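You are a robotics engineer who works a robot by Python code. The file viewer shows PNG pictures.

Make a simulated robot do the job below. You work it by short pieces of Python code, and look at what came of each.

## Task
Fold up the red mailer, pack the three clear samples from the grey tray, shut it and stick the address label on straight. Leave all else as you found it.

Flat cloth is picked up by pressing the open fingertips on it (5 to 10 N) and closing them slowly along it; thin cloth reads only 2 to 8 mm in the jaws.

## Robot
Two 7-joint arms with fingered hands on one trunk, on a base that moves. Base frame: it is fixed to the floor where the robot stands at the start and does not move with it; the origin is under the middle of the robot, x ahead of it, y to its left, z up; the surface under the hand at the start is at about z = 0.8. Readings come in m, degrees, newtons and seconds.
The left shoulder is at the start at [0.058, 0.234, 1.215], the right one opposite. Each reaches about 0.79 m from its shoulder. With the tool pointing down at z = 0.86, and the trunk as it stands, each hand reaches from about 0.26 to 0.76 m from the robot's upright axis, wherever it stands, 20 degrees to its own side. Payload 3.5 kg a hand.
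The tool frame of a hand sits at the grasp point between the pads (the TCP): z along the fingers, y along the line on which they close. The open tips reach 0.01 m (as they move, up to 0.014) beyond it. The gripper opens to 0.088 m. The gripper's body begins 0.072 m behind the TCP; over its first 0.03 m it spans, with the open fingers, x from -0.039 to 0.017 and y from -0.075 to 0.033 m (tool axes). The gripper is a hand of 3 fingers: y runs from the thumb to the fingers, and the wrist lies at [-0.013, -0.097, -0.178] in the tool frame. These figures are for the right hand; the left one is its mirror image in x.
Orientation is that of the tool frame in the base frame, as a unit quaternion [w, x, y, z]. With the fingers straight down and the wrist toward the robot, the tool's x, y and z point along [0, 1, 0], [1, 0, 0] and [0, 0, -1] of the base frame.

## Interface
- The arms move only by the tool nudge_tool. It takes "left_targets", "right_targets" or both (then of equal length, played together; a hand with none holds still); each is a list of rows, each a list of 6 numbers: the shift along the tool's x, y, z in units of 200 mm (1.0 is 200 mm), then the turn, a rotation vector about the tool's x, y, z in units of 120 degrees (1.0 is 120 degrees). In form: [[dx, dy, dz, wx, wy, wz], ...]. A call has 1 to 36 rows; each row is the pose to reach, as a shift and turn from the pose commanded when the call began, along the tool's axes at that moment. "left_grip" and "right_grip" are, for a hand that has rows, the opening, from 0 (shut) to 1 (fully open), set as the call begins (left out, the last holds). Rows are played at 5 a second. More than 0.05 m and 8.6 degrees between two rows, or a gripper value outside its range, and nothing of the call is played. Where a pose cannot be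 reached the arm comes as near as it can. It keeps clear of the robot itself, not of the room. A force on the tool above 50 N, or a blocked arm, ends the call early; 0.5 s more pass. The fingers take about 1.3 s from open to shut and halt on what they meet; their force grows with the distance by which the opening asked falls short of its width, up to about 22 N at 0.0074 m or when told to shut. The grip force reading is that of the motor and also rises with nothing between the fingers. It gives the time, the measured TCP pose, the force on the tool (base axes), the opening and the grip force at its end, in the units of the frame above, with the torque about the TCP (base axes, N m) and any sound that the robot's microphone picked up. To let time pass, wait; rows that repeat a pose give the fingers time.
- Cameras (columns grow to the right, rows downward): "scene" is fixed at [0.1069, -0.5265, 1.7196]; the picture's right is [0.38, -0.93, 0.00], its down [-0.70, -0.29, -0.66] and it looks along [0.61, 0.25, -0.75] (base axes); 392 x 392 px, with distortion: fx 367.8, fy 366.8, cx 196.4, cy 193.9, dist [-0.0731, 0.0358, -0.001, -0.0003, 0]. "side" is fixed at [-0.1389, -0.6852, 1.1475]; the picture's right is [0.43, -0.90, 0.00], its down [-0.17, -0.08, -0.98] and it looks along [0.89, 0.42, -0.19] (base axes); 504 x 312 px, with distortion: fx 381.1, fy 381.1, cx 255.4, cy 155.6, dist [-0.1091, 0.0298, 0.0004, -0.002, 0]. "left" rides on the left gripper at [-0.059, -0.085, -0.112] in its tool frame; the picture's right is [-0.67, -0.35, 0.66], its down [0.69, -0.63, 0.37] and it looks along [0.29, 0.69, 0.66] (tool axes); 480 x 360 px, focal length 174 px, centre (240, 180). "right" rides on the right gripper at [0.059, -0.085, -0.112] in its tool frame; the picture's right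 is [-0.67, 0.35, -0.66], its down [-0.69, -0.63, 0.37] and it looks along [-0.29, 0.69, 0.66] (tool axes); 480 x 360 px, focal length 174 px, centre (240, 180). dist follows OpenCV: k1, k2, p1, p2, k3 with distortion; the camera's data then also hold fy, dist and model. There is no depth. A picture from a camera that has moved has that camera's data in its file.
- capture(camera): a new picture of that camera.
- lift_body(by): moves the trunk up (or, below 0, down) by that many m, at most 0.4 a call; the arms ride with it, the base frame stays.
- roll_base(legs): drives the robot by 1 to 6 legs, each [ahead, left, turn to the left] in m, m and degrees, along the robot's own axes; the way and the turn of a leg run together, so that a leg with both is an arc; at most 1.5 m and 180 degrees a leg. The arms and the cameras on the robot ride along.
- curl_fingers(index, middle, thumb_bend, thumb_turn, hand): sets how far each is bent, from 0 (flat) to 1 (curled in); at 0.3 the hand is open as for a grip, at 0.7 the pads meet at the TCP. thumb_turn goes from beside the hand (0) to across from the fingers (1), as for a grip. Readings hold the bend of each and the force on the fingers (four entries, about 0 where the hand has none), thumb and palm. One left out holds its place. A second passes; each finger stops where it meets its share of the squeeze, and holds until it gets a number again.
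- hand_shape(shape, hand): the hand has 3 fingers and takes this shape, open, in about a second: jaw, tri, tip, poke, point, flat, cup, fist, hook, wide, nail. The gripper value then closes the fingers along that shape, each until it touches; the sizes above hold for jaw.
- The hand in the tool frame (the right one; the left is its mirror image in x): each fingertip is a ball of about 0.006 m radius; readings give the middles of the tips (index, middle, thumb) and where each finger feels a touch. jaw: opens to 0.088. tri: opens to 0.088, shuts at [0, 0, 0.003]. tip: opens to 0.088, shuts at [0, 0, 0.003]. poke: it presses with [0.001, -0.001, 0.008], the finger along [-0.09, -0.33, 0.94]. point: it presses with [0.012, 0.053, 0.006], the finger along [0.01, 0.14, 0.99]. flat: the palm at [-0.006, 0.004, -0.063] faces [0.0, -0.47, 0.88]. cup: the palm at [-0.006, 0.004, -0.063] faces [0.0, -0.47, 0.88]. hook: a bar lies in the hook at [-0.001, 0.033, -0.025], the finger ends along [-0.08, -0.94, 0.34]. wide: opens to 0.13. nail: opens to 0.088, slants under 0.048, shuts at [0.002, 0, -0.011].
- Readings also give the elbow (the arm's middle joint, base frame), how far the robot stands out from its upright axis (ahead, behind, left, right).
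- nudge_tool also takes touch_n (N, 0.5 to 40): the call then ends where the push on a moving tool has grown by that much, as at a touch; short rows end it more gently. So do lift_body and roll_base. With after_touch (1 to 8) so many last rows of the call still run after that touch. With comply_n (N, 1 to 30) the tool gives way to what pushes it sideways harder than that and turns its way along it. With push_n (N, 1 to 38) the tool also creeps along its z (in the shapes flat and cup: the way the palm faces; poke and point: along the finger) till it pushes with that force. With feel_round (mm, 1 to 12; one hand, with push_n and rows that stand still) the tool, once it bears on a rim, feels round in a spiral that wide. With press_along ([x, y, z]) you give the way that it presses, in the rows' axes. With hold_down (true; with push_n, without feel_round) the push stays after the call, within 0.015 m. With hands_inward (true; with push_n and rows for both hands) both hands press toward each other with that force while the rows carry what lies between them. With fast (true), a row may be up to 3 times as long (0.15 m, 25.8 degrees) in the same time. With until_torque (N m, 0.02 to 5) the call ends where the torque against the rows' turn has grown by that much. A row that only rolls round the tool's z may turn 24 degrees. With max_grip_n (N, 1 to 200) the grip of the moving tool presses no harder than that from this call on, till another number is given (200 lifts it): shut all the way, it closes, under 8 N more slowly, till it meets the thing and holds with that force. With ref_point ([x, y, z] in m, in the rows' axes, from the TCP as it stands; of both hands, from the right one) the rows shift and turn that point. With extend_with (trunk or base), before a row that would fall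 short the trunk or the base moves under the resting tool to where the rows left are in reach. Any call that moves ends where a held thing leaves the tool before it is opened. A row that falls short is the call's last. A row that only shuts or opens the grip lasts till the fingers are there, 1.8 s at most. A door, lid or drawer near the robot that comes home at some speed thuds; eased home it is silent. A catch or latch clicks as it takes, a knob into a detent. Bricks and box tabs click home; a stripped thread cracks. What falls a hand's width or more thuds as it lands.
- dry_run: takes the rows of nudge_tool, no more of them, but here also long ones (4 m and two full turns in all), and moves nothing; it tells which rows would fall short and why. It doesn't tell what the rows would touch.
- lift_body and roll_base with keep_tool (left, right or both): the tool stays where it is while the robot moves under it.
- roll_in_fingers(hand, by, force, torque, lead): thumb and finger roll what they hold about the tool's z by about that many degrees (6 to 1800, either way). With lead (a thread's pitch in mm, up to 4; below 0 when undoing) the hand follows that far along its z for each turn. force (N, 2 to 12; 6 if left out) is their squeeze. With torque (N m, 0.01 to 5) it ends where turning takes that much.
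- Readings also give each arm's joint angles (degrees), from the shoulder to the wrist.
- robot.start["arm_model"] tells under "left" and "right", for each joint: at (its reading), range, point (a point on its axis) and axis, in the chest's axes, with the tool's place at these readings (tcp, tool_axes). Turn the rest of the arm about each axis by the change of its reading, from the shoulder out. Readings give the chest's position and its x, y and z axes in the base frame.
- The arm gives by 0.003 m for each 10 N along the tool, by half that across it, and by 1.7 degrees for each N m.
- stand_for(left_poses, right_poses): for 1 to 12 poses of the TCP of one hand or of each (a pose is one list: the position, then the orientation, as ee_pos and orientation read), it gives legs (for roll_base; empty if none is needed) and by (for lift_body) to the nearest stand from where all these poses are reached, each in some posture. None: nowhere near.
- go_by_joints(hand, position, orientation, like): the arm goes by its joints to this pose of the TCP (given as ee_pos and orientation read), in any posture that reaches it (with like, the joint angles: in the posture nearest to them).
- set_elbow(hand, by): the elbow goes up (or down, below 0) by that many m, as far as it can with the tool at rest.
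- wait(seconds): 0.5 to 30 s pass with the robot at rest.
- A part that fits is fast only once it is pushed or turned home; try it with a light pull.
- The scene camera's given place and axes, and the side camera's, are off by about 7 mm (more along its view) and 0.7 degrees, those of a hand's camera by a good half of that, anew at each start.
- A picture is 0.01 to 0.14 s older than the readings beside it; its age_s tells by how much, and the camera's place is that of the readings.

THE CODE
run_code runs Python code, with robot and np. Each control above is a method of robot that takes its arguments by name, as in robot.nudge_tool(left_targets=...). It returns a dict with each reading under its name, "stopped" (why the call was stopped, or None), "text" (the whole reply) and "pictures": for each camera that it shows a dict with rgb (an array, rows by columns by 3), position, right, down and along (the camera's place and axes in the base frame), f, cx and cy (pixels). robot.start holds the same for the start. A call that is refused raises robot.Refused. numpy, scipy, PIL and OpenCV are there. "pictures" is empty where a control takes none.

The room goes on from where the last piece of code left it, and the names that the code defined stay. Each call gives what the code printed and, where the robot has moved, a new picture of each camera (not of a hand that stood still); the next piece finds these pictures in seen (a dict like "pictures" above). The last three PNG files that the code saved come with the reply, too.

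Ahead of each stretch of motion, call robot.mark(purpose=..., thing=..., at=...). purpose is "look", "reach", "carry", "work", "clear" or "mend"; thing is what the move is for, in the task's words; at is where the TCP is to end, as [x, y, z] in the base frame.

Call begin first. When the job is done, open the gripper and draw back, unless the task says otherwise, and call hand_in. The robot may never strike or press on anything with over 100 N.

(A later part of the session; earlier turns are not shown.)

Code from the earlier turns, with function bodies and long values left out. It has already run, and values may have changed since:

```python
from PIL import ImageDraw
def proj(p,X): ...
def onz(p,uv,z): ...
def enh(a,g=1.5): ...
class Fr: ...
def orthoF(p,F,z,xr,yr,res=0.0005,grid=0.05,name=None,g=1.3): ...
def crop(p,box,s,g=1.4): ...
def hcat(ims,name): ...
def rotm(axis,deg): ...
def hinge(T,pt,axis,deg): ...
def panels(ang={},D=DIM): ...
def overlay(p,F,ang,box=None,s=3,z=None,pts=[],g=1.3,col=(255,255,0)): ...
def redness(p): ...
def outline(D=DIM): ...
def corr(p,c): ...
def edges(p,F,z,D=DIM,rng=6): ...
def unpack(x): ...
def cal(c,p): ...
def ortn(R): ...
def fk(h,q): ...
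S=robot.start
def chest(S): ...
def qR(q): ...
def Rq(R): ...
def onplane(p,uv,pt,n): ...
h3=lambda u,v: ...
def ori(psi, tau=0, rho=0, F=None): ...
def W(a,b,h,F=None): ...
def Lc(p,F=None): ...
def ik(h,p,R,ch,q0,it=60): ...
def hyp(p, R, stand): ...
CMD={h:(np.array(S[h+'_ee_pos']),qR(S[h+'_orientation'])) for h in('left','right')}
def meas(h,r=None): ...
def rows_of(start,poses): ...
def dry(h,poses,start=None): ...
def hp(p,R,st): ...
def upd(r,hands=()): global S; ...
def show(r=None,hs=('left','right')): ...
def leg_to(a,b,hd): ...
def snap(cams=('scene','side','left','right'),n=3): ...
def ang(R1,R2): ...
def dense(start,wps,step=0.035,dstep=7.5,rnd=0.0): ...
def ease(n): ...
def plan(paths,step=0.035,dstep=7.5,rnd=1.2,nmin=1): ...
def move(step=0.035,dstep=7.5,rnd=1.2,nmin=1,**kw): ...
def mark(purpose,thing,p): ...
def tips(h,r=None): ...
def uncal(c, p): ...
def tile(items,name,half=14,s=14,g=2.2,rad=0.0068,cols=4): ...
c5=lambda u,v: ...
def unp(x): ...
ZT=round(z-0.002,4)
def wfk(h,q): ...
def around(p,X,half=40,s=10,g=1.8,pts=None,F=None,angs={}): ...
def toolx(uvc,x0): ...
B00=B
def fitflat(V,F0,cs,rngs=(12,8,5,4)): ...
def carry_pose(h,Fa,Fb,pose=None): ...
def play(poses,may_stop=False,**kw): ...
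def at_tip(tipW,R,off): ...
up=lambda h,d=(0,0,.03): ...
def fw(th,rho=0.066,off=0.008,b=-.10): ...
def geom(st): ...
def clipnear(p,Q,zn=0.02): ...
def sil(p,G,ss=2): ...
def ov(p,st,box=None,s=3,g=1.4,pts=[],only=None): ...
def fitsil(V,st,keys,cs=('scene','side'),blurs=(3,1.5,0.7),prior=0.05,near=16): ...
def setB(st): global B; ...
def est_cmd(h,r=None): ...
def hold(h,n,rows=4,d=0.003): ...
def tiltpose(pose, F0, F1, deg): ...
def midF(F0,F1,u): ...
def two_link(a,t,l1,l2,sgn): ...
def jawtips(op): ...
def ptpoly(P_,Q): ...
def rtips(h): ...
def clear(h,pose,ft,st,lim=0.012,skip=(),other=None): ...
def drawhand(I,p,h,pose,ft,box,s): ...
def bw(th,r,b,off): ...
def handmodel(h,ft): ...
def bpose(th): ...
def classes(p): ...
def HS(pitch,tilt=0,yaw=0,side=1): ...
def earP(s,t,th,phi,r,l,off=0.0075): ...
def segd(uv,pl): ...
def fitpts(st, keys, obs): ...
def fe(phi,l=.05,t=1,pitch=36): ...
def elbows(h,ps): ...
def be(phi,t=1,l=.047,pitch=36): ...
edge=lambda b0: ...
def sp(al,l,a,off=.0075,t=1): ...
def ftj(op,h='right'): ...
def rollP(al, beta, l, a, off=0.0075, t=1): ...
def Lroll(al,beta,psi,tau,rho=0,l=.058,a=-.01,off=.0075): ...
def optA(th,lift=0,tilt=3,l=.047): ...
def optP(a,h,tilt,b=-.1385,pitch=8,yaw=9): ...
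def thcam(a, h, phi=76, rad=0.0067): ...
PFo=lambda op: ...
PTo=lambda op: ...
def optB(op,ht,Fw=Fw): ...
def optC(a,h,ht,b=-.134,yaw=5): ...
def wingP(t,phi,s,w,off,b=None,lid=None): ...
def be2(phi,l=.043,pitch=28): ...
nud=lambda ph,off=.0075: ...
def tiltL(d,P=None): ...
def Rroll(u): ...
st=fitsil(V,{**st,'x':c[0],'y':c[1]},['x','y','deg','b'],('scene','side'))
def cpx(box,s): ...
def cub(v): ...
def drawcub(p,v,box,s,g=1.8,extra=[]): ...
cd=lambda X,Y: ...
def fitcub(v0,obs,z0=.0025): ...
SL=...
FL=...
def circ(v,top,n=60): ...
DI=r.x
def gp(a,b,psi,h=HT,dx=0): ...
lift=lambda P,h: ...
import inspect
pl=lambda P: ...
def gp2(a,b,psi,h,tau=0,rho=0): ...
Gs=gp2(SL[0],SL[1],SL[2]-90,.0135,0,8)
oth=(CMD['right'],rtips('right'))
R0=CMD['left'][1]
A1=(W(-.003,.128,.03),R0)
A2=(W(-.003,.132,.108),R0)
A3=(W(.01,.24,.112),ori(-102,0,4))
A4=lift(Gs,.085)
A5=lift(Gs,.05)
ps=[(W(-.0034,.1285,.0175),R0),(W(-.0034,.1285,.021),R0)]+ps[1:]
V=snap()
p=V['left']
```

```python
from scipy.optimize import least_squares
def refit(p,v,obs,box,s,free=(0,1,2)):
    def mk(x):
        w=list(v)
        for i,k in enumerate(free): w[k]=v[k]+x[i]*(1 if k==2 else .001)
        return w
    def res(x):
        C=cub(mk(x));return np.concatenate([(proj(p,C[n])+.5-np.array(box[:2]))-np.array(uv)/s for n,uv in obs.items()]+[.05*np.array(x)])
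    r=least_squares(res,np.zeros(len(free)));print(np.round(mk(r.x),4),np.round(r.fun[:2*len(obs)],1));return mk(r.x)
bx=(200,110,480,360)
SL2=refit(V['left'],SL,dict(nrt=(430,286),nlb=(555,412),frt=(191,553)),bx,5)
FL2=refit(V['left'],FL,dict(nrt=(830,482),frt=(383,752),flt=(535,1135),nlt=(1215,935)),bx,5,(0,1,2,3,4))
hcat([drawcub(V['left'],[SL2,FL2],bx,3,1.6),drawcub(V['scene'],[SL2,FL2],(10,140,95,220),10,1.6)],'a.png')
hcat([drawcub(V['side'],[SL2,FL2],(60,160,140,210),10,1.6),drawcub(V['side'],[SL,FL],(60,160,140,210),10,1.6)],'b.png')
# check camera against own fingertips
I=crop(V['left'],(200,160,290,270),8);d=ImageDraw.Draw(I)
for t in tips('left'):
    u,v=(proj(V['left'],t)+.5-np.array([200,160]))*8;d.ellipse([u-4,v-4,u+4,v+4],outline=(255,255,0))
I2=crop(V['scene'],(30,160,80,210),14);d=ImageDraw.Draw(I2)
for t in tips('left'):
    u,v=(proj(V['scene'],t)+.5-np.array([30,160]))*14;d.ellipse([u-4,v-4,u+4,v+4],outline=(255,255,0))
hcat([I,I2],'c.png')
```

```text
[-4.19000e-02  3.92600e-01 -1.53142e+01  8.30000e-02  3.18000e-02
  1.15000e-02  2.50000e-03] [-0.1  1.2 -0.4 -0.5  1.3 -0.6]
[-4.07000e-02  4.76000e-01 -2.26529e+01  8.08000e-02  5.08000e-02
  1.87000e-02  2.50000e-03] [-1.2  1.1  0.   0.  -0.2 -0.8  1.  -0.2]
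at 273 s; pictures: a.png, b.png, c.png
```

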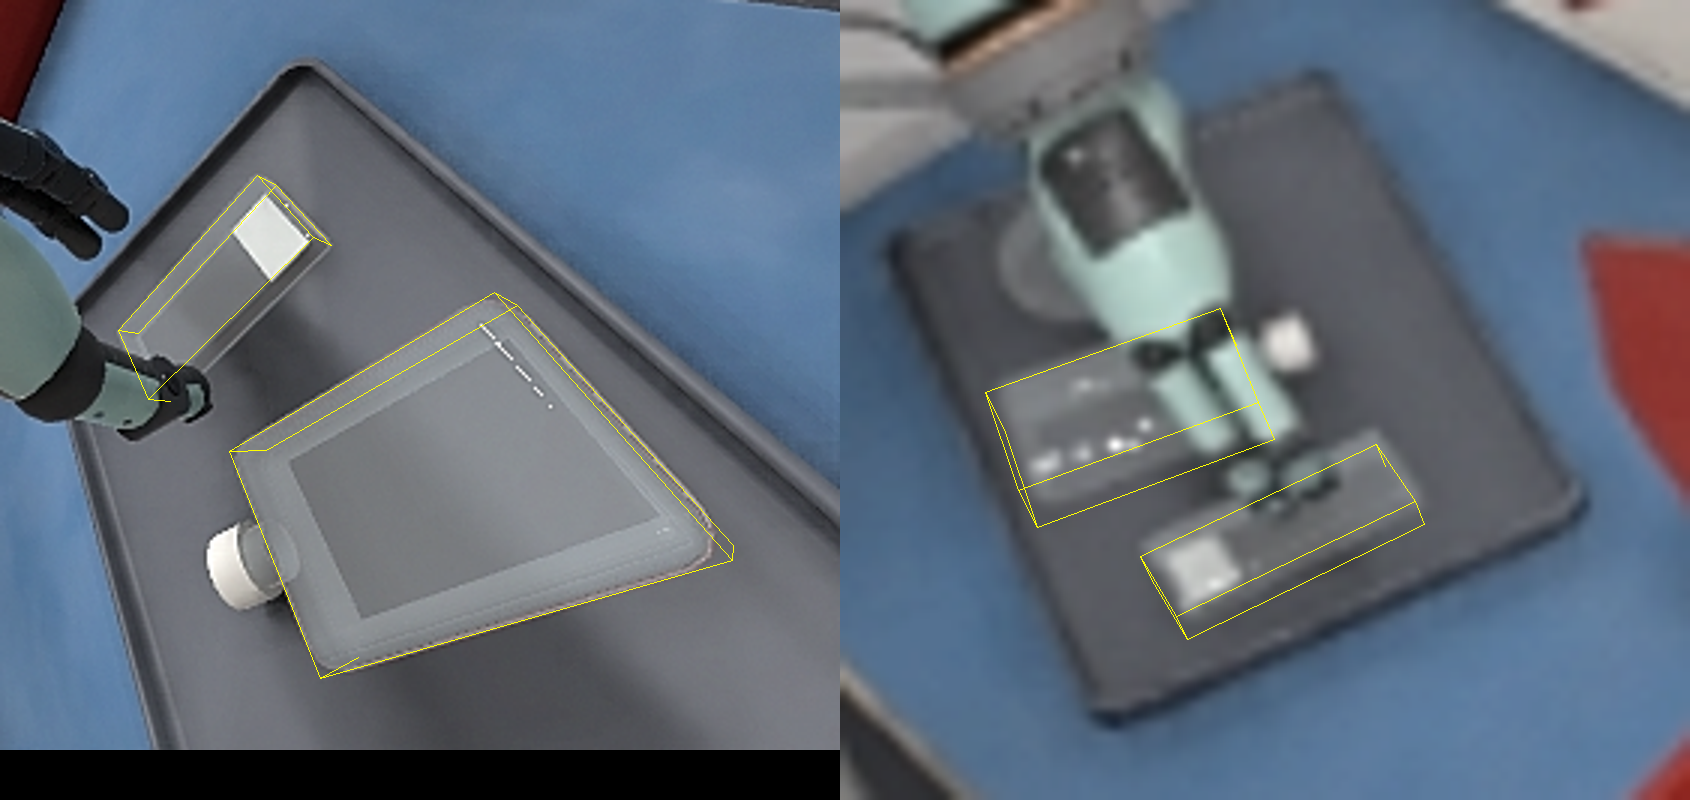

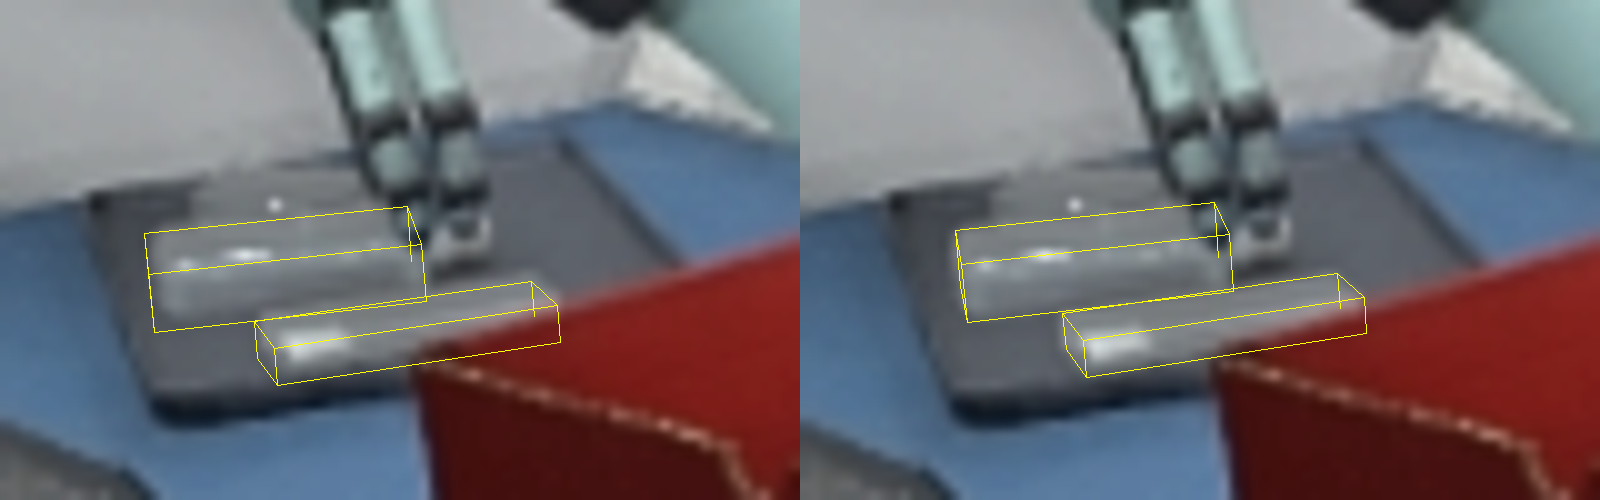

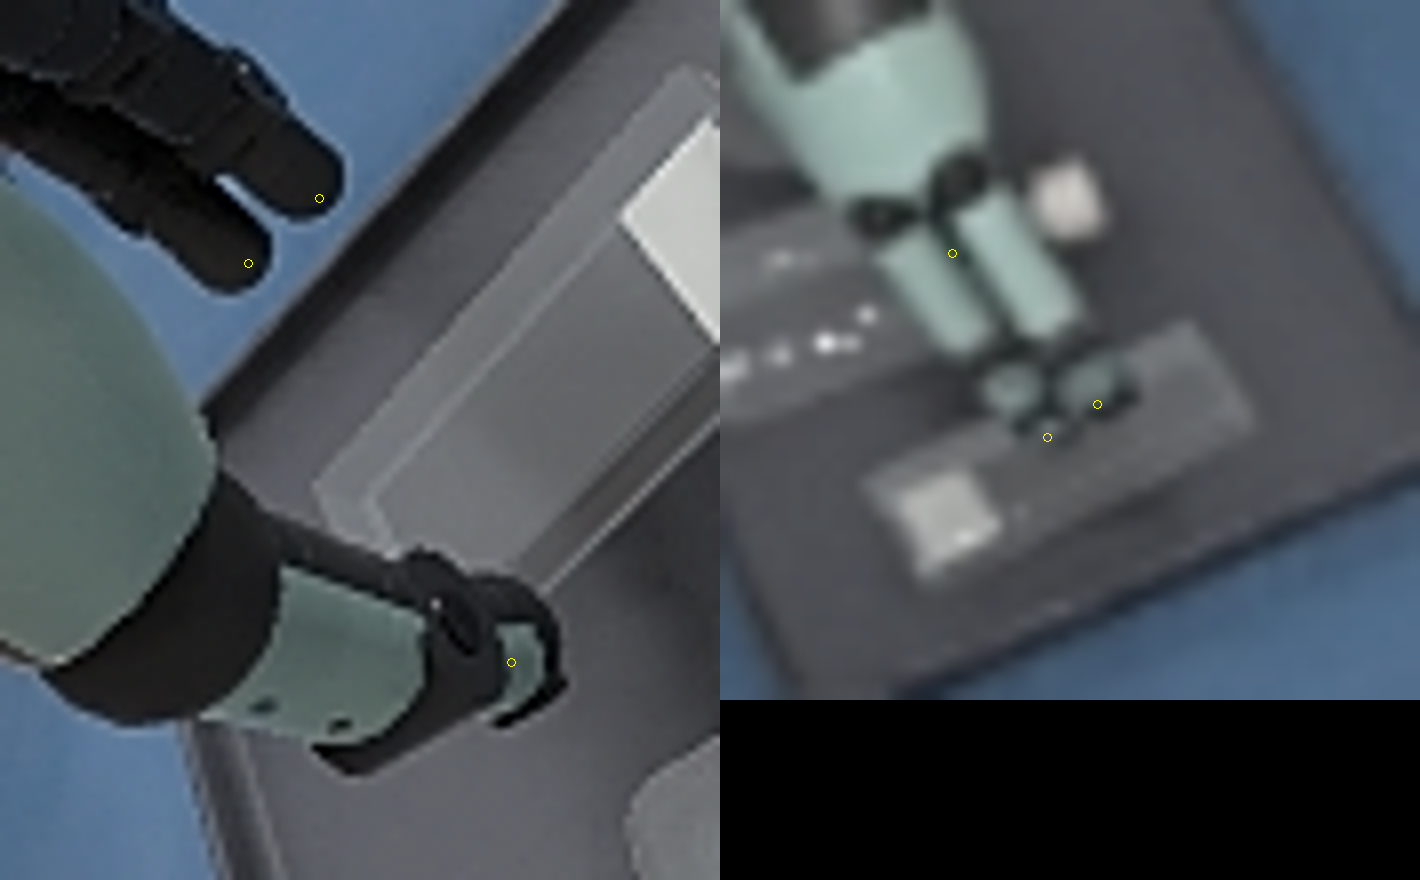

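```python
CMD['left']=meas('left')
Gs=gp2(-.0395,.3958,-105.2,.0125,0,8)
mark('reach','clear slide case sample',Gs[0])
r=move(left=[lift(Gs,.03),Gs],step=.008,rnd=.8,touch_n=2);show(hs=('left',))
print(Lc(meas('left')[0],B00),Lc(tips('left'),B00))
```

```text
t 275.2 stopped stopped in row 6 (left hand): the force on the tool changed by as much as was asked; the commanded pose now lies on the row's line, as far along as the tool got
  >> left_touch: [[-0.0086, 0.0344, 0.0092], -, -]
  >> right_touch: [[0.0052, 0.0193, 0.0029], [-0.0106, 0.0197, 0.0014], [0.0002, 0.0108, 0.0007]]
  >> left joints allow a turn about the tool's z of: [200.0, -180.0]
  >> stopped in row 6 (left hand): the force on the tool changed by as much as was asked; the commanded pose now lies on the row's line, as far along as the tool got
  left [0.0738 0.3467 0.014 ] cmd [0.0738 0.3467 0.014 ] F [0.1 0.9 1.2] op 0.0537 ff [1.7, 0.1, 0.1, 0.0, 0.1, 0.1] q [62, 58, -83, 53, -66, 83, 31]
[-0.0376  0.3957  0.014 ] [[-0.0504  0.3655  0.0101]
 [-0.0375  0.3618  0.0113]
 [-0.0287  0.4276  0.0114]]
at 275 s; pictures: scene, left, side
```

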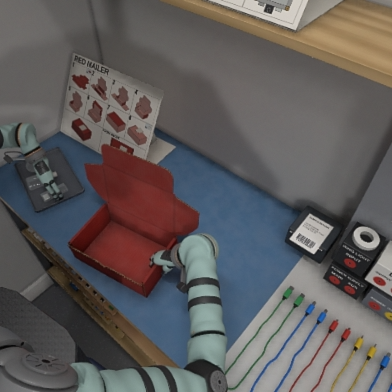

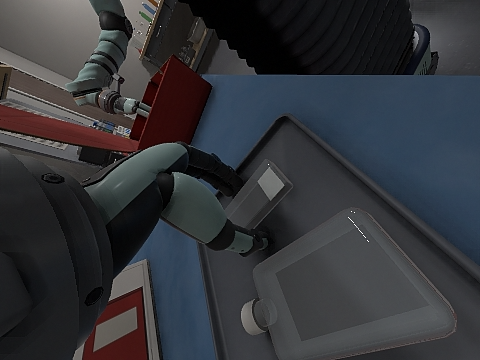

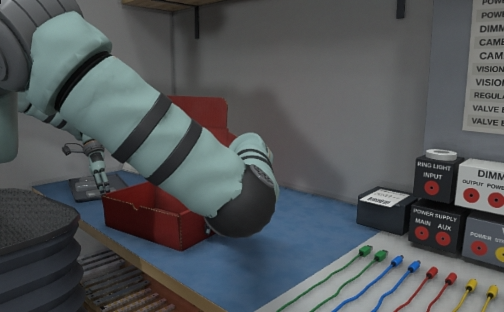

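```python
r=play({'left':[up('left',(0,0,.0004))]},left_grip=0,max_grip_n=9);show(hs=('left',));print(S['left_fingertips'])
V=snap(('left',));crop(V['left'],(150,110,400,300),5).save('a.png')
```

```text
t 277.3 stopped None
  >> left_touch: [[-0.0053, 0.0155, 0.0034], [0.0088, 0.0149, 0.0029], [0.0009, -0.019, 0.0019]]
  >> right_touch: [[0.0052, 0.0194, 0.0036], [-0.0086, 0.0199, 0.0034], [-0.0004, 0.011, 0.0]]
  >> left joints allow a turn about the tool's z of: [200.0, -180.0]
  left [0.0739 0.3465 0.0134] cmd [0.0738 0.3467 0.0144] F [ 0.3  0.4 -0.2] op 0.0291 ff [5.5, 3.3, 0.0, 0.0, 8.9, 0.0] q [62, 58, -83, 53, -66, 83, 31]
[[-0.0048, 0.0193, 0.0031], [0.0089, 0.0193, 0.0028], [0.0, -0.0232, 0.0023]]
at 277 s; pictures: scene, left, side, a.png
```

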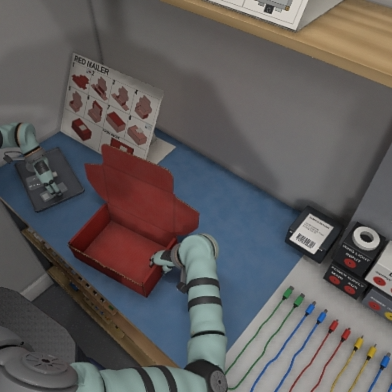

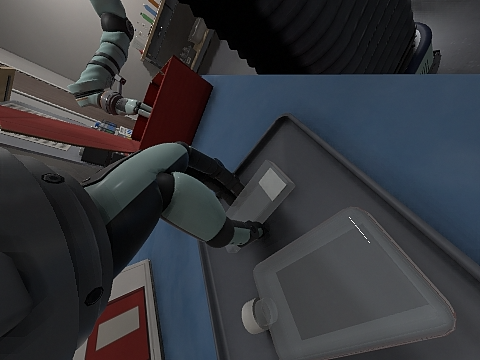

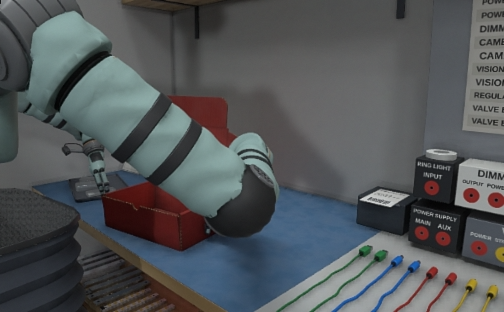

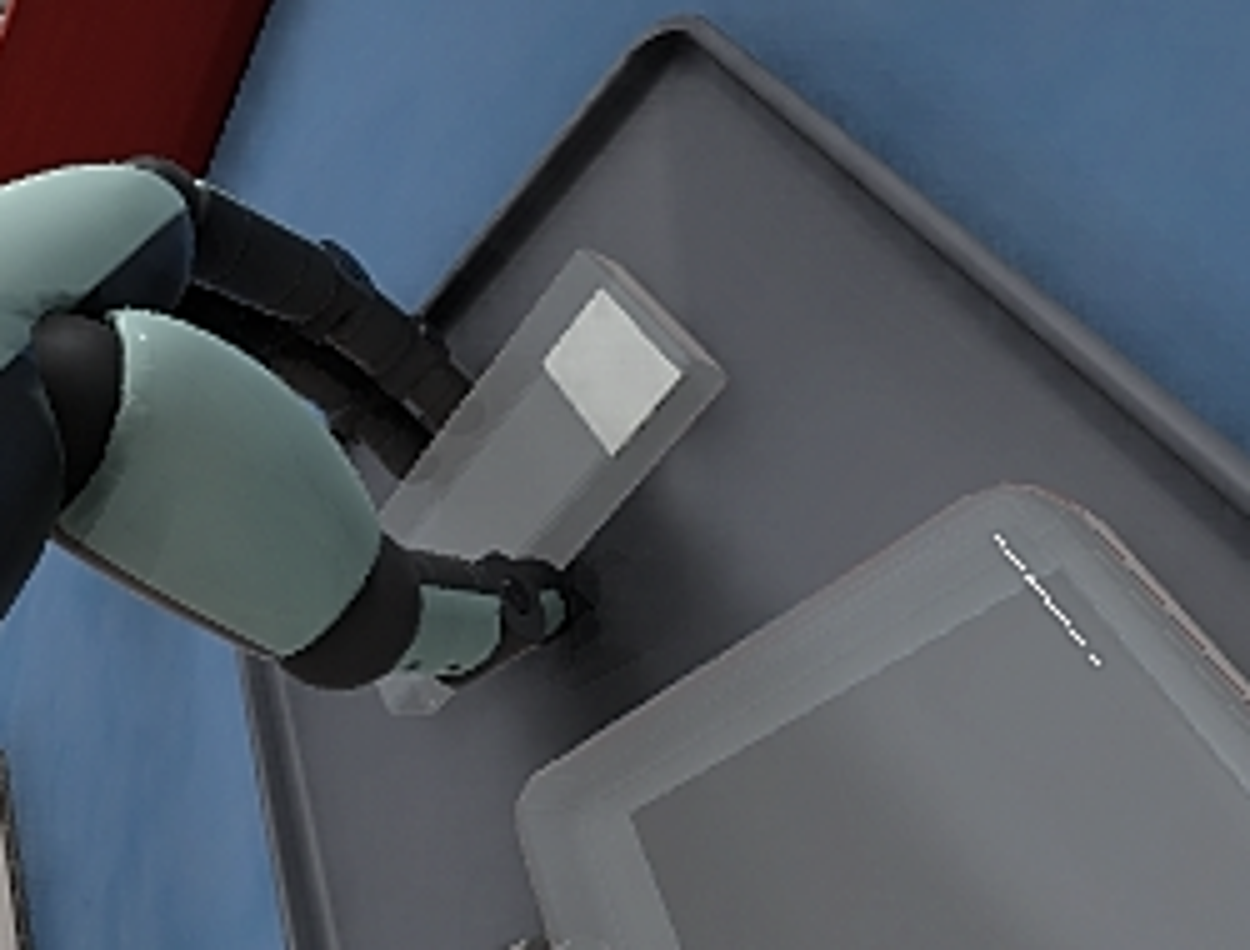

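```python
Ps=(W(.012,-.0065,.0125),ori(-90,0,8))
G=CMD['left']
wp=[lift(G,.06),(W(.045,.29,.108),ori(-106,0,8)),(W(.008,.20,.118),ori(-96,0,8)),(W(.008,.075,.118),ori(-90,0,8)),(W(.011,.0,.075),Ps[1]),lift(Ps,.028)]
ps=plan({'left':wp},step=.028,rnd=.9)['left']
for P in ps: print(Lc(P[0]),clear('left',P,ftj(.031),st,.016,other=oth))
mark('carry','clear slide case sample into the red mailer',Ps[0])
play({'left':ps});show(hs=('left',))
r=move(left=[Ps],step=.005,touch_n=1.2);show(hs=('left',))
```

```text
[0.0738 0.3467 0.0304] {}
[0.0717 0.3426 0.0549] {}
[0.0651 0.3296 0.0743] {}
[0.0555 0.3107 0.0905] {}
[0.0458 0.2905 0.1036] {}
[0.0358 0.2676 0.1104] {}
[0.0257 0.2431 0.1132] {}
[0.0158 0.2185 0.1159] {}
[0.0096 0.1931 0.1176] {}
[0.008  0.1667 0.118 ] {}
[0.008 0.14  0.118] {}
[0.008  0.1133 0.118 ] {}
[0.0081 0.0869 0.1168] {}
[0.0086 0.0621 0.1097] {}
[0.0095 0.0387 0.0972] {}
[0.0104 0.0162 0.0835] {}
[0.0111 0.0013 0.0647] {}
[ 0.0117 -0.0049  0.0399] {}
[ 0.012  -0.0065  0.028 ] {'indextip/floor': 14}
t 282.0 stopped None
  >> left_touch: [[-0.0047, 0.0156, 0.0029], [0.0083, 0.0137, 0.0033], [0.0013, -0.0191, 0.0029]]
  >> right_touch: [[0.0042, 0.0199, 0.0031], [-0.0101, 0.0211, 0.0034], [0.0013, 0.0109, 0.0015]]
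  >> left joints allow a turn about the tool's z of: [0.0, -30.0]
  left [ 0.0124 -0.005   0.0288] cmd [ 0.012  -0.0065  0.028 ] F [ 0.3 -0.9  0.2] op 0.0276 ff [5.2, 3.3, 0.1, 0.1, 8.5, 0.1] q [75, 37, -92, 91, -107, 31, 152]
t 283.5 stopped None
  >> left_touch: [[-0.005, 0.015, 0.0031], [0.0092, 0.0132, 0.003], [0.0004, -0.0189, 0.0032]]
  >> right_touch: [[0.0052, 0.0201, 0.003], [-0.0093, 0.0205, 0.0025], [0.0016, 0.011, 0.0006]]
  >> left joints allow a turn about the tool's z of: [0.0, -30.0]
  left [ 0.0115 -0.0075  0.014 ] cmd [ 0.012  -0.0065  0.0125] F [-0.4  0.  -0.3] op 0.0276 ff [5.3, 3.2, 0.0, 0.0, 8.6, 0.0] q [74, 35, -93, 89, -108, 30, 151]
at 284 s; pictures: scene, left, side
```

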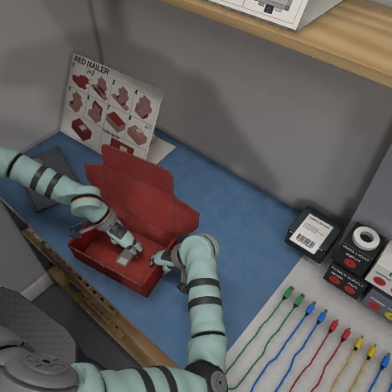

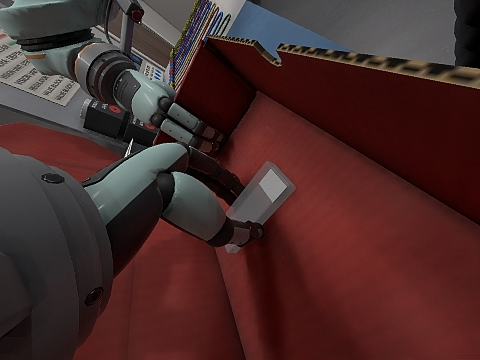

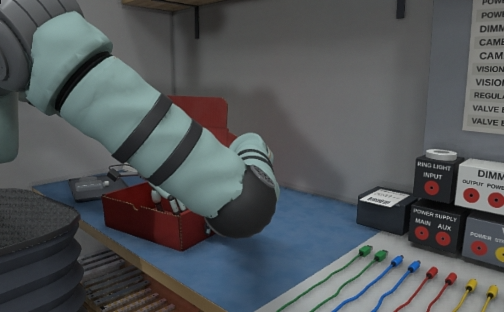

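```python
r=move(left=[up('left',(0,0,-.0035))],step=.002,touch_n=1.0);show(hs=('left',))
P0=CMD['left']
Gf=gp2(-.0375,.478,-112.3,.0185,-3,16)
wp=[(P0[0]+[0,0,.04],P0[1]),(W(.008,.02,.095),ori(-90,0,8)),(W(.006,.09,.112),ori(-92,0,9))]
wp2=[(W(.012,.22,.112),ori(-102,-1,11)),(W(.06,.37,.09),ori(-116,-3,15)),lift(Gf,.055)]
ps=[P0]+plan({'left':wp+wp2},step=.03,rnd=.9)['left']
for P in ps: print(Lc(P[0]),clear('left',P,ftj(.056),st,.016,other=oth))
print(dry('left',ps+[Gf])['text'])
```

```text
t 284.7 stopped stopped in row 3 (left hand): the force on the tool changed by as much as was asked; the commanded pose now lies on the row's line, as far along as the tool got
  >> left_touch: [[-0.0049, 0.0142, 0.0027], [0.0093, 0.0134, 0.0028], [0.0005, -0.0188, 0.0031]]
  >> right_touch: [[0.0053, 0.0201, 0.0024], [-0.0095, 0.0198, 0.0032], [0.0003, 0.0113, 0.0005]]
  >> left joints allow a turn about the tool's z of: [0.0, -30.0]
  >> stopped in row 3 (left hand): the force on the tool changed by as much as was asked; the commanded pose now lies on the row's line, as far along as the tool got
  left [ 0.0119 -0.0069  0.0134] cmd [ 0.0119 -0.0069  0.0134] F [ 0.1  0.5 -0.1] op 0.0276 ff [5.4, 3.3, 0.2, 0.0, 8.6, 0.0] q [74, 35, -93, 89, -108, 30, 151]
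[ 0.0119 -0.0069  0.0134] {'thumbtip/floor': 2, 'indextip/floor': 0, 'middletip/floor': 3, 'thumbtip/table': 5, 'indextip/table': 3, 'middletip/table': 6}
[ 0.0119 -0.0069  0.0308] {}
[ 0.011  -0.0009  0.058 ] {}
[0.0092 0.0131 0.0818] {}
[0.0077 0.0351 0.0973] {}
[0.0068 0.0624 0.1053] {}
[0.0066 0.0908 0.1103] {}
[0.0074 0.1196 0.112 ] {}
[0.0087 0.1486 0.112 ] {}
[0.01   0.1775 0.112 ] {}
[0.012  0.2064 0.1117] {}
[0.0171 0.2345 0.1096] {}
[0.0254 0.262  0.1058] {}
[0.0342 0.2893 0.1018] {}
[0.0429 0.3167 0.0978] {}
[0.0517 0.344  0.0938] {}
[0.0609 0.3702 0.0869] {}
[0.0708 0.3944 0.0753] {}
[0.0811 0.4176 0.0613] {}
[0.0857 0.4281 0.055 ] {}
every row is in reach
left fingertips at the last pose, as now bent (base frame): [[0.666, 0.269, 0.815], [0.677, 0.261, 0.818], [0.695, 0.299, 0.818]]
at 285 s; pictures: scene, side
```

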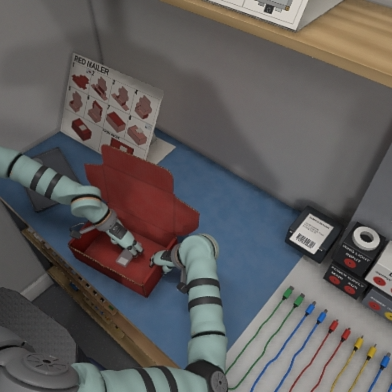

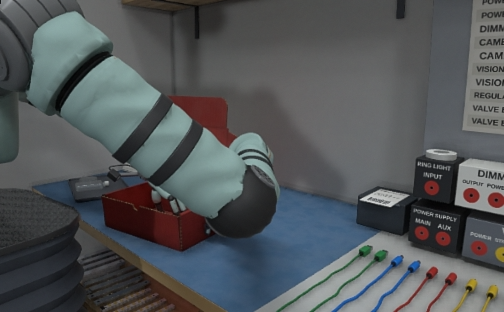

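```python
print(clear('left',P0,ftj(.07),st,.016,other=oth))
mark('clear','clear slide case sample',ps[4][0])
mark('reach','clear flask sample',Gf[0])
ps=[(P0[0]+[0,0,.0005],P0[1]),(P0[0]+[0,0,.003],P0[1])]+ps[1:]
play({'left':ps},left_grip=.79);show(hs=('left',));print(S['left_fingertips'])
V=snap()
print(Lc(meas('left')[0],B00),Lc(CMD['left'][0],B00))
drawcub(V['left'],[FL2],(200,110,480,360),5,1.6,extra=[circ(DI,0),circ(DI,1)]).save('a.png')
hcat([crop(V['scene'],(0,130,200,330),4),crop(V['side'],(20,130,260,280),4)],'b.png')
```

```text
{'thumbtip/floor': 2, 'indextip/floor': 0, 'middletip/floor': 3, 'thumbtip/table': 5, 'indextip/table': 3, 'middletip/table': 6, 'middle/otherhand': 15, 'middletip/otherhand': 15}
t 290.9 stopped None
  >> right_touch: [[0.0053, 0.0206, 0.0032], [-0.0104, 0.0197, 0.0017], [-0.0002, 0.0105, 0.001]]
  >> left joints allow a turn about the tool's z of: [180.0, -210.0]
  left [0.0846 0.4271 0.0555] cmd [0.0857 0.4281 0.055 ] F [-0.6 -0.8  0.8] op 0.0715 ff [0.1, 0.0, 0.0, 0.0, 0.0, 0.0] q [63, 62, -82, 43, -68, 95, 7]
[[-0.0052, 0.0391, 0.0042], [0.0095, 0.0404, 0.0031], [0.0013, -0.0419, 0.0034]]
[-0.0384  0.4769  0.0555] [-0.0375  0.478   0.055 ]
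at 291 s; pictures: scene, left, side, a.png, b.png
```

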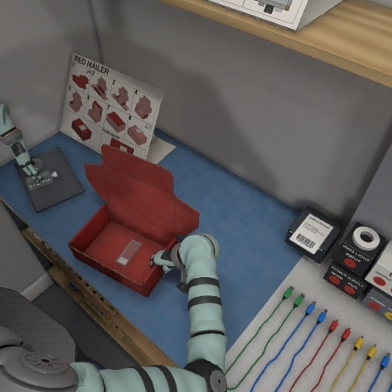

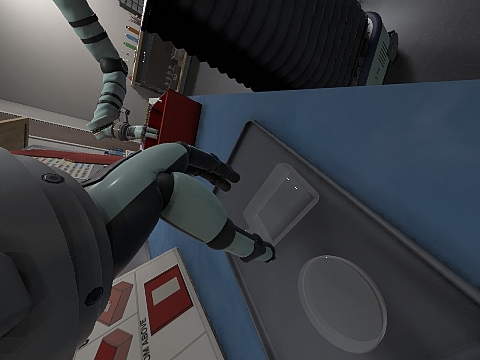

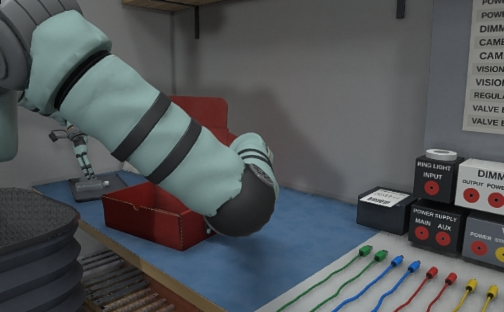

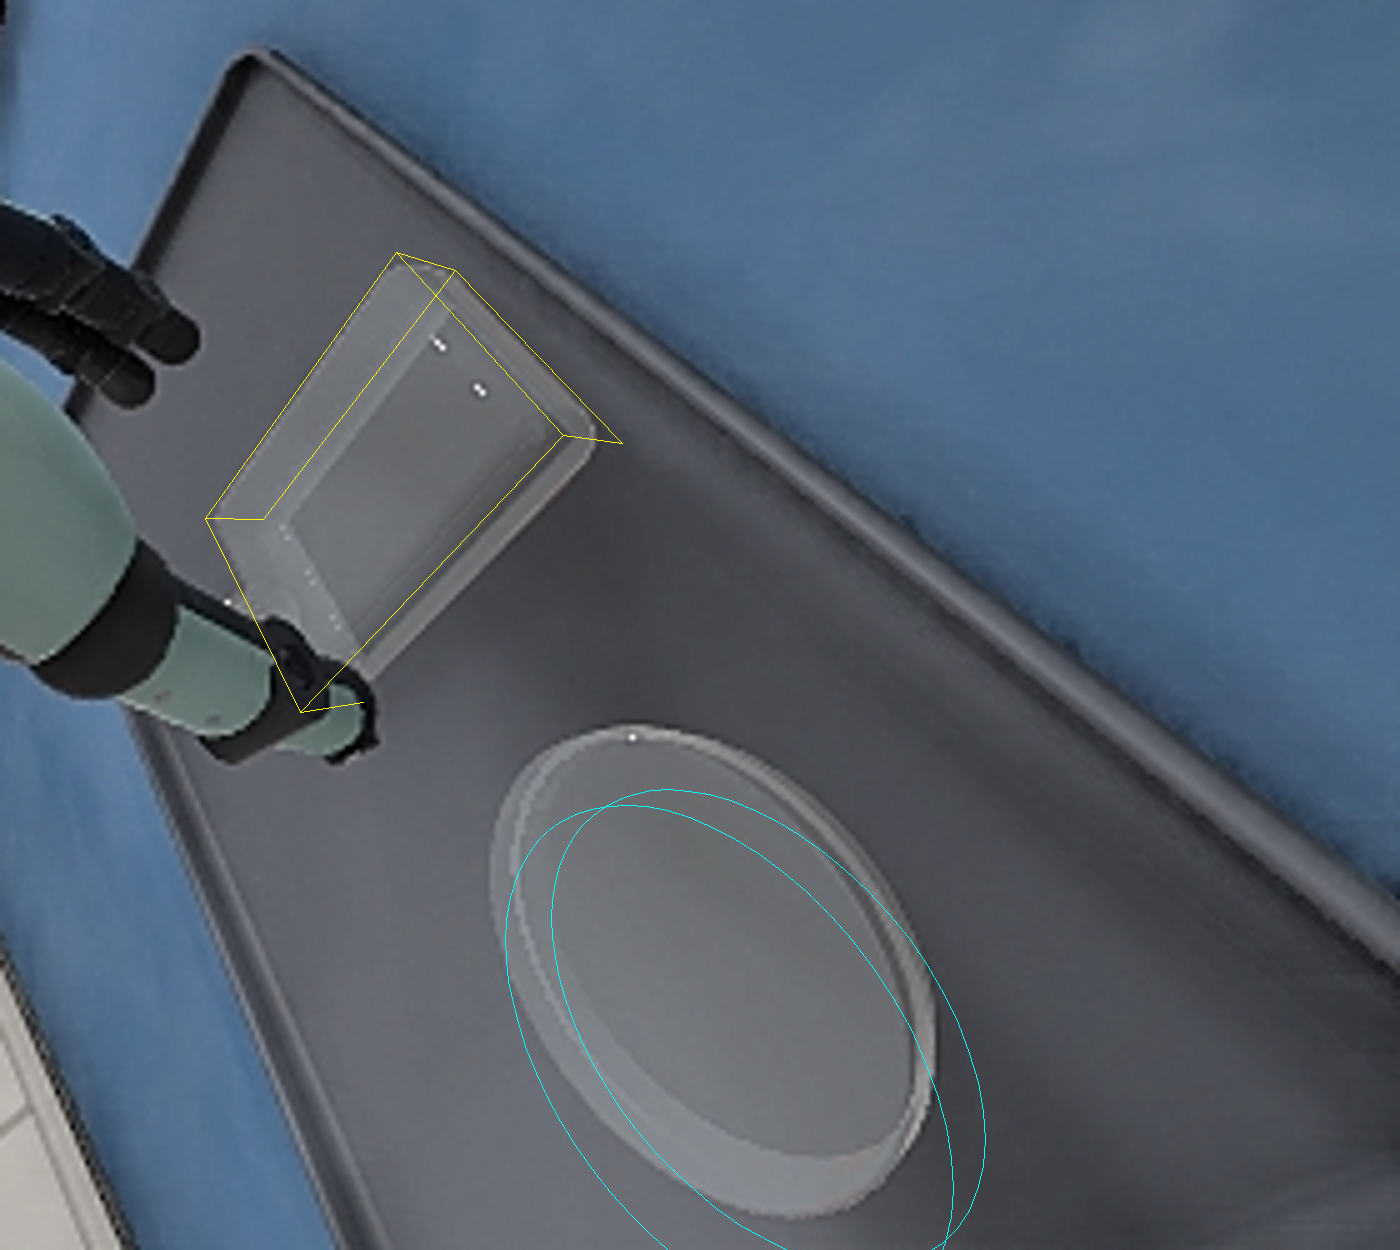

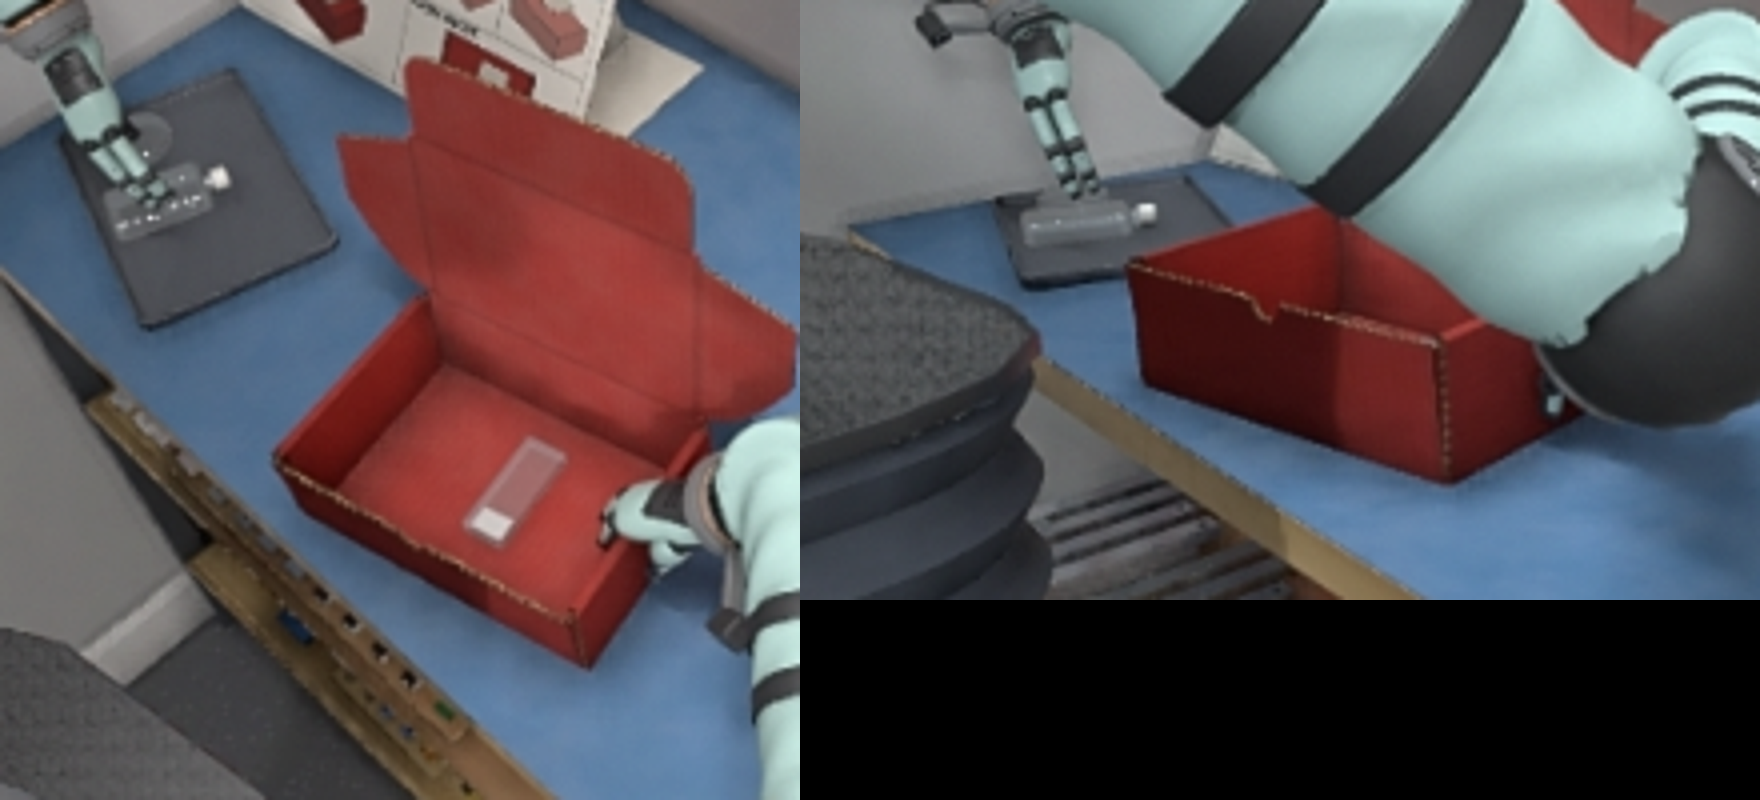

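```python
p=V['left']
obsd=[((700,733),0),((830,828),0),((910,950),0),((937,1060),0),((490,870),1),((545,1035),1),((650,1165),1),((790,1218),1),((520,775),1)]
def resd(x):
    o=[]
    for uv,top in obsd:
        X=onz(p,np.array(uv)/5+[200,110]-.5,ZT+.004+x[3]*top);l=B00.l(X);o.append(np.hypot(l[0]-x[0],l[1]-x[1])-x[2])
    return np.r_[o,.3*(x[3]-.0135)]
r=least_squares(resd,DI);DI2=r.x;print(DI2.round(4),(r.fun*1000).round(1))
CMD['left']=meas('left')
Gf=gp2(-.0385,.4775,-112.5,.0175,-3,16)
r=move(left=[Gf],step=.008,touch_n=2);show(hs=('left',));print(Lc(tips('left'),B00))
```

```text
[-0.0048  0.5539  0.0284  0.0104] [ 0.6 -0.8 -0.5  0.4  0.2 -1.2  0.5  0.5  0.3 -0.9]
t 293.0 stopped None
  >> right_touch: [[0.0049, 0.02, 0.0024], [-0.0105, 0.0199, 0.0021], [-0.0002, 0.0095, 0.0005]]
  >> left joints allow a turn about the tool's z of: [180.0, -220.0]
  left [0.0844 0.4264 0.0165] cmd [0.0846 0.4277 0.0175] F [-0.   0.8 -0.4] op 0.0715 ff [0.0, 0.1, 0.0, 0.1, 0.1, 0.0] q [60, 55, -82, 32, -68, 96, 1]
[[-0.0565  0.4416  0.009 ]
 [-0.0442  0.435   0.0141]
 [-0.0209  0.5143  0.0158]]
at 293 s; pictures: scene, left, side
```

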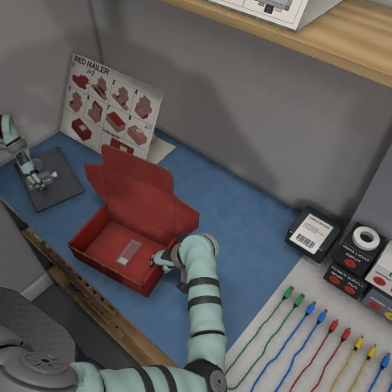

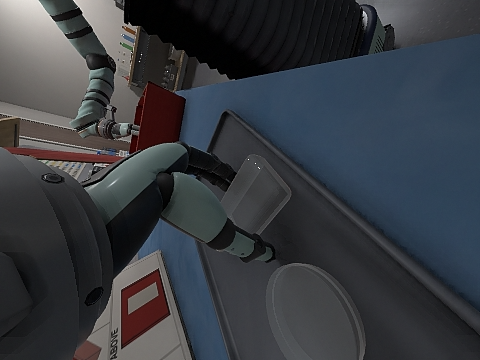

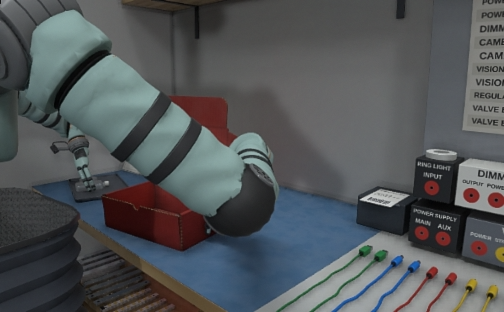

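```python
r=play({'left':[CMD['left']]},left_grip=0,max_grip_n=9);show(hs=('left',));print(S['left_fingertips'])
V=snap();crop(V['left'],(150,110,400,300),5).save('a.png')
st=fitsil(V,st,['x','y','deg','b','lid'],cs=('scene','side'))
ov(V['scene'],st,(50,130,220,310),5).save('b.png')
```

```text
t 294.5 stopped None
  >> left_mean force: [-0.26, 0.06, -0.05]
  >> left_touch: [[-0.006, 0.0215, 0.0047], -, [0.0001, -0.031, 0.0007]]
  >> right_mean force: [0.33, -0.12, 1.69]
  >> right_touch: [[0.0045, 0.0205, 0.0034], [-0.0093, 0.0193, 0.0029], [0.0008, 0.0094, 0.0009]]
  >> left joints allow a turn about the tool's z of: [180.0, -220.0]
  left [0.0845 0.4265 0.0167] cmd [0.0846 0.4277 0.0175] F [ 0.2 -0.2 -0.2] op 0.0518 ff [0.8, 0.1, 0.0, 0.1, 0.8, 0.1] q [60, 55, -82, 32, -68, 96, 1]
[[-0.0044, 0.0248, 0.0037], [0.0092, 0.0263, 0.0041], [0.0002, -0.0382, 0.003]]
cost 1.9 {'x': 0.5431, 'y': -0.1325, 'deg': -6.9, 'b': 85.7, 'lid': -1.6} room [-0.0586  0.0422]
at 295 s; pictures: scene, left, side, a.png, b.png
```

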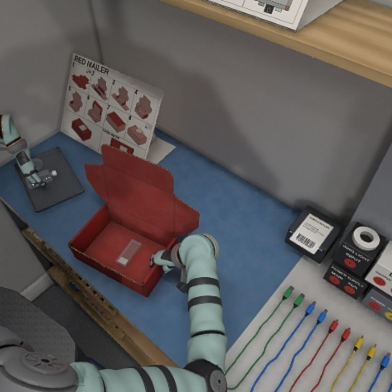

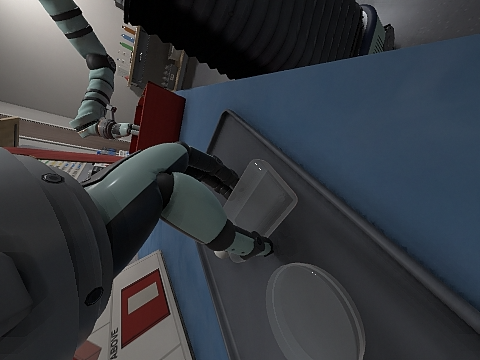

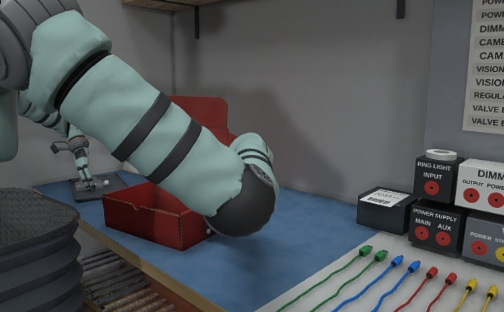

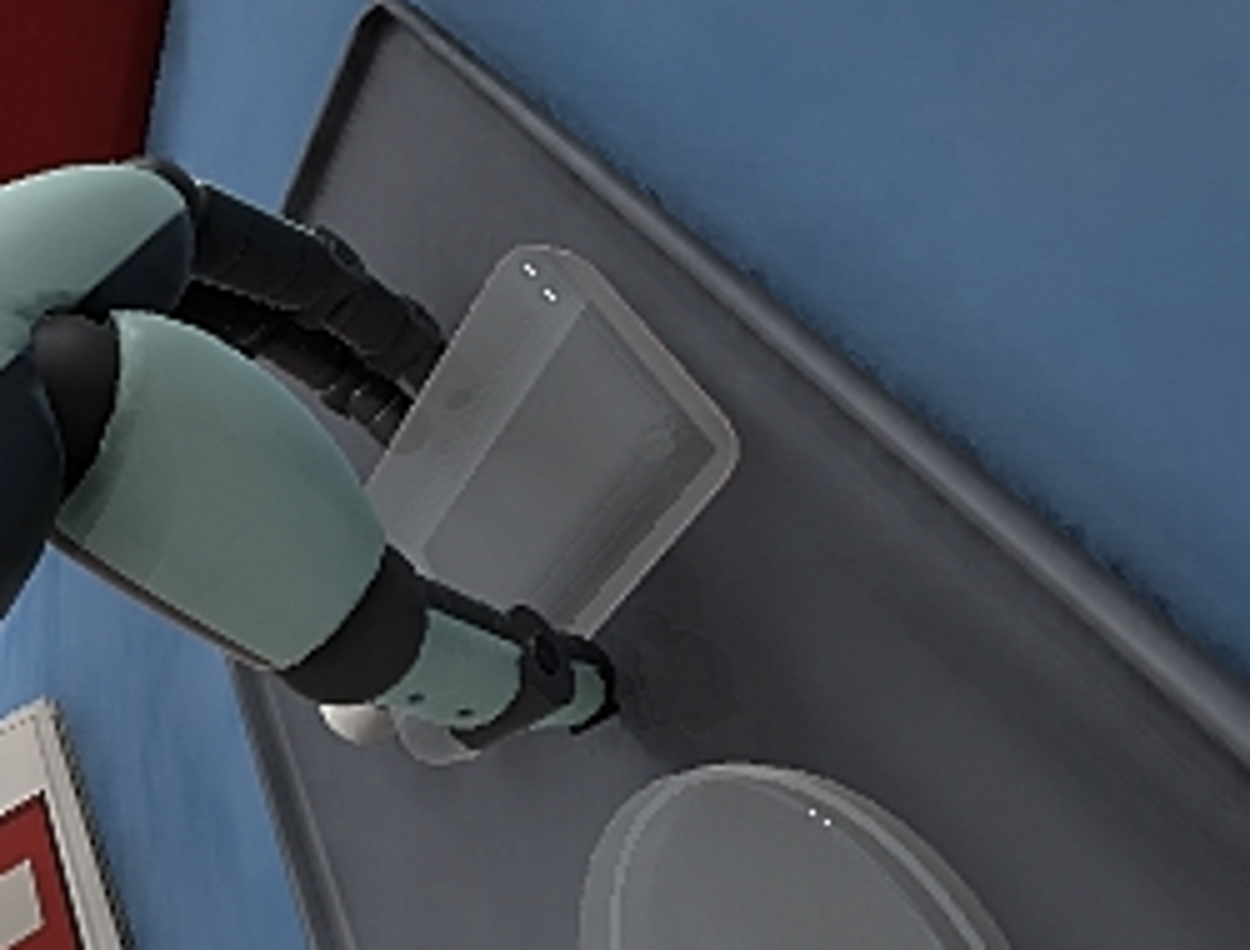

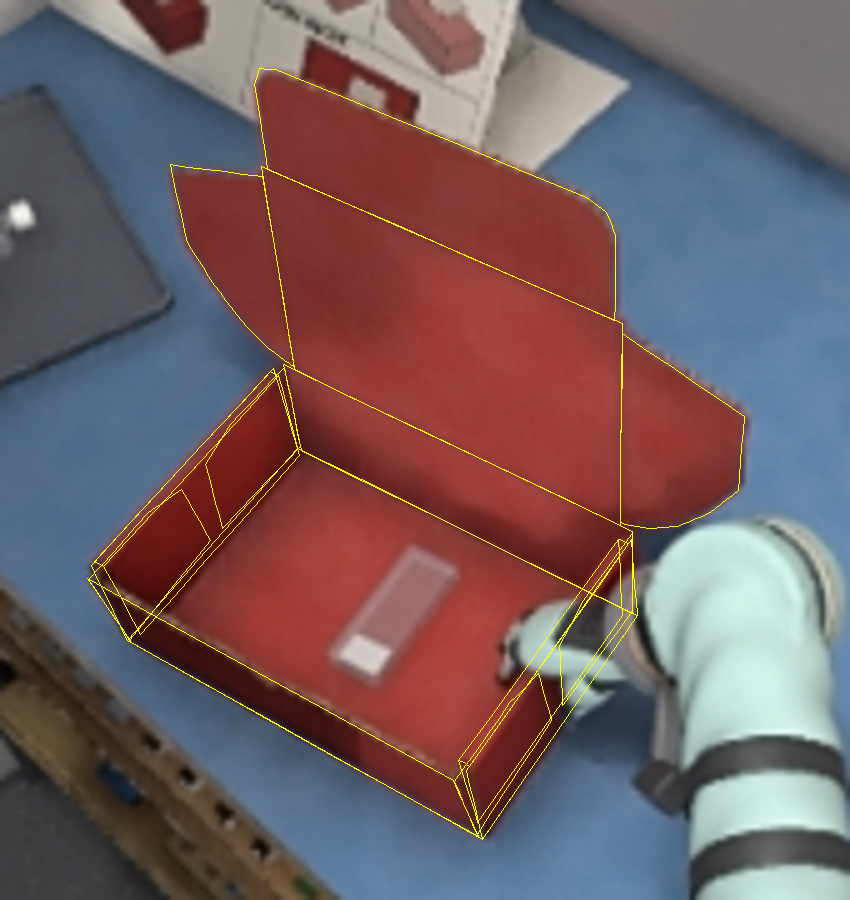

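```python
setB(st)
r=robot.capture(camera='left')
if 'left_finger forces' in r: upd(r)
else: upd(robot.wait(seconds=.5))
show();print(S['left_fingertips'])
p=V['scene']
for uv in[(413,548),(458,570),(378,682),(333,657)]: print(Lc(onz(p,np.array(uv)/5+[50,130]-.5,ZT+.012)))
```

```text
t 295.0 stopped None
  >> left_mean force: [0.01, 0.03, 0.14]
  >> left_touch: [[-0.0053, 0.0219, 0.0036], [0.009, 0.0221, 0.004], [0.0001, -0.0294, 0.0033]]
  >> right_mean force: [0.04, -0.24, 1.55]
  >> right_touch: [[0.0047, 0.0203, 0.0025], [-0.0093, 0.0192, 0.0016], [-0.0005, 0.01, 0.0018]]
  left [0.086  0.426  0.0166] cmd [0.086  0.4272 0.0175] F [ 0.2  0.7 -0.5] op 0.0487 ff [4.6, 3.5, 0.0, 0.1, 7.9, 0.0] q [60, 55, -82, 32, -68, 96, 1]
  right [-0.0029 -0.1361  0.0184] cmd [-0.0056 -0.1356  0.0165] F [ 1.5 -0.2  1.7] op 0.0113 ff [5.6, 3.2, 0.1, 0.0, 9.0, 1.6] q [36, 38, -35, 89, 105, -86, -35]
[[-0.0046, 0.0261, 0.0028], [0.0091, 0.0262, 0.003], [0.0004, -0.0353, 0.0031]]
[0.0492 0.0119 0.012 ]
[ 0.0496 -0.02    0.012 ]
[-0.0338 -0.0234  0.012 ]
[-0.0334  0.0083  0.012 ]
at 295 s; pictures: scene, left, side
```

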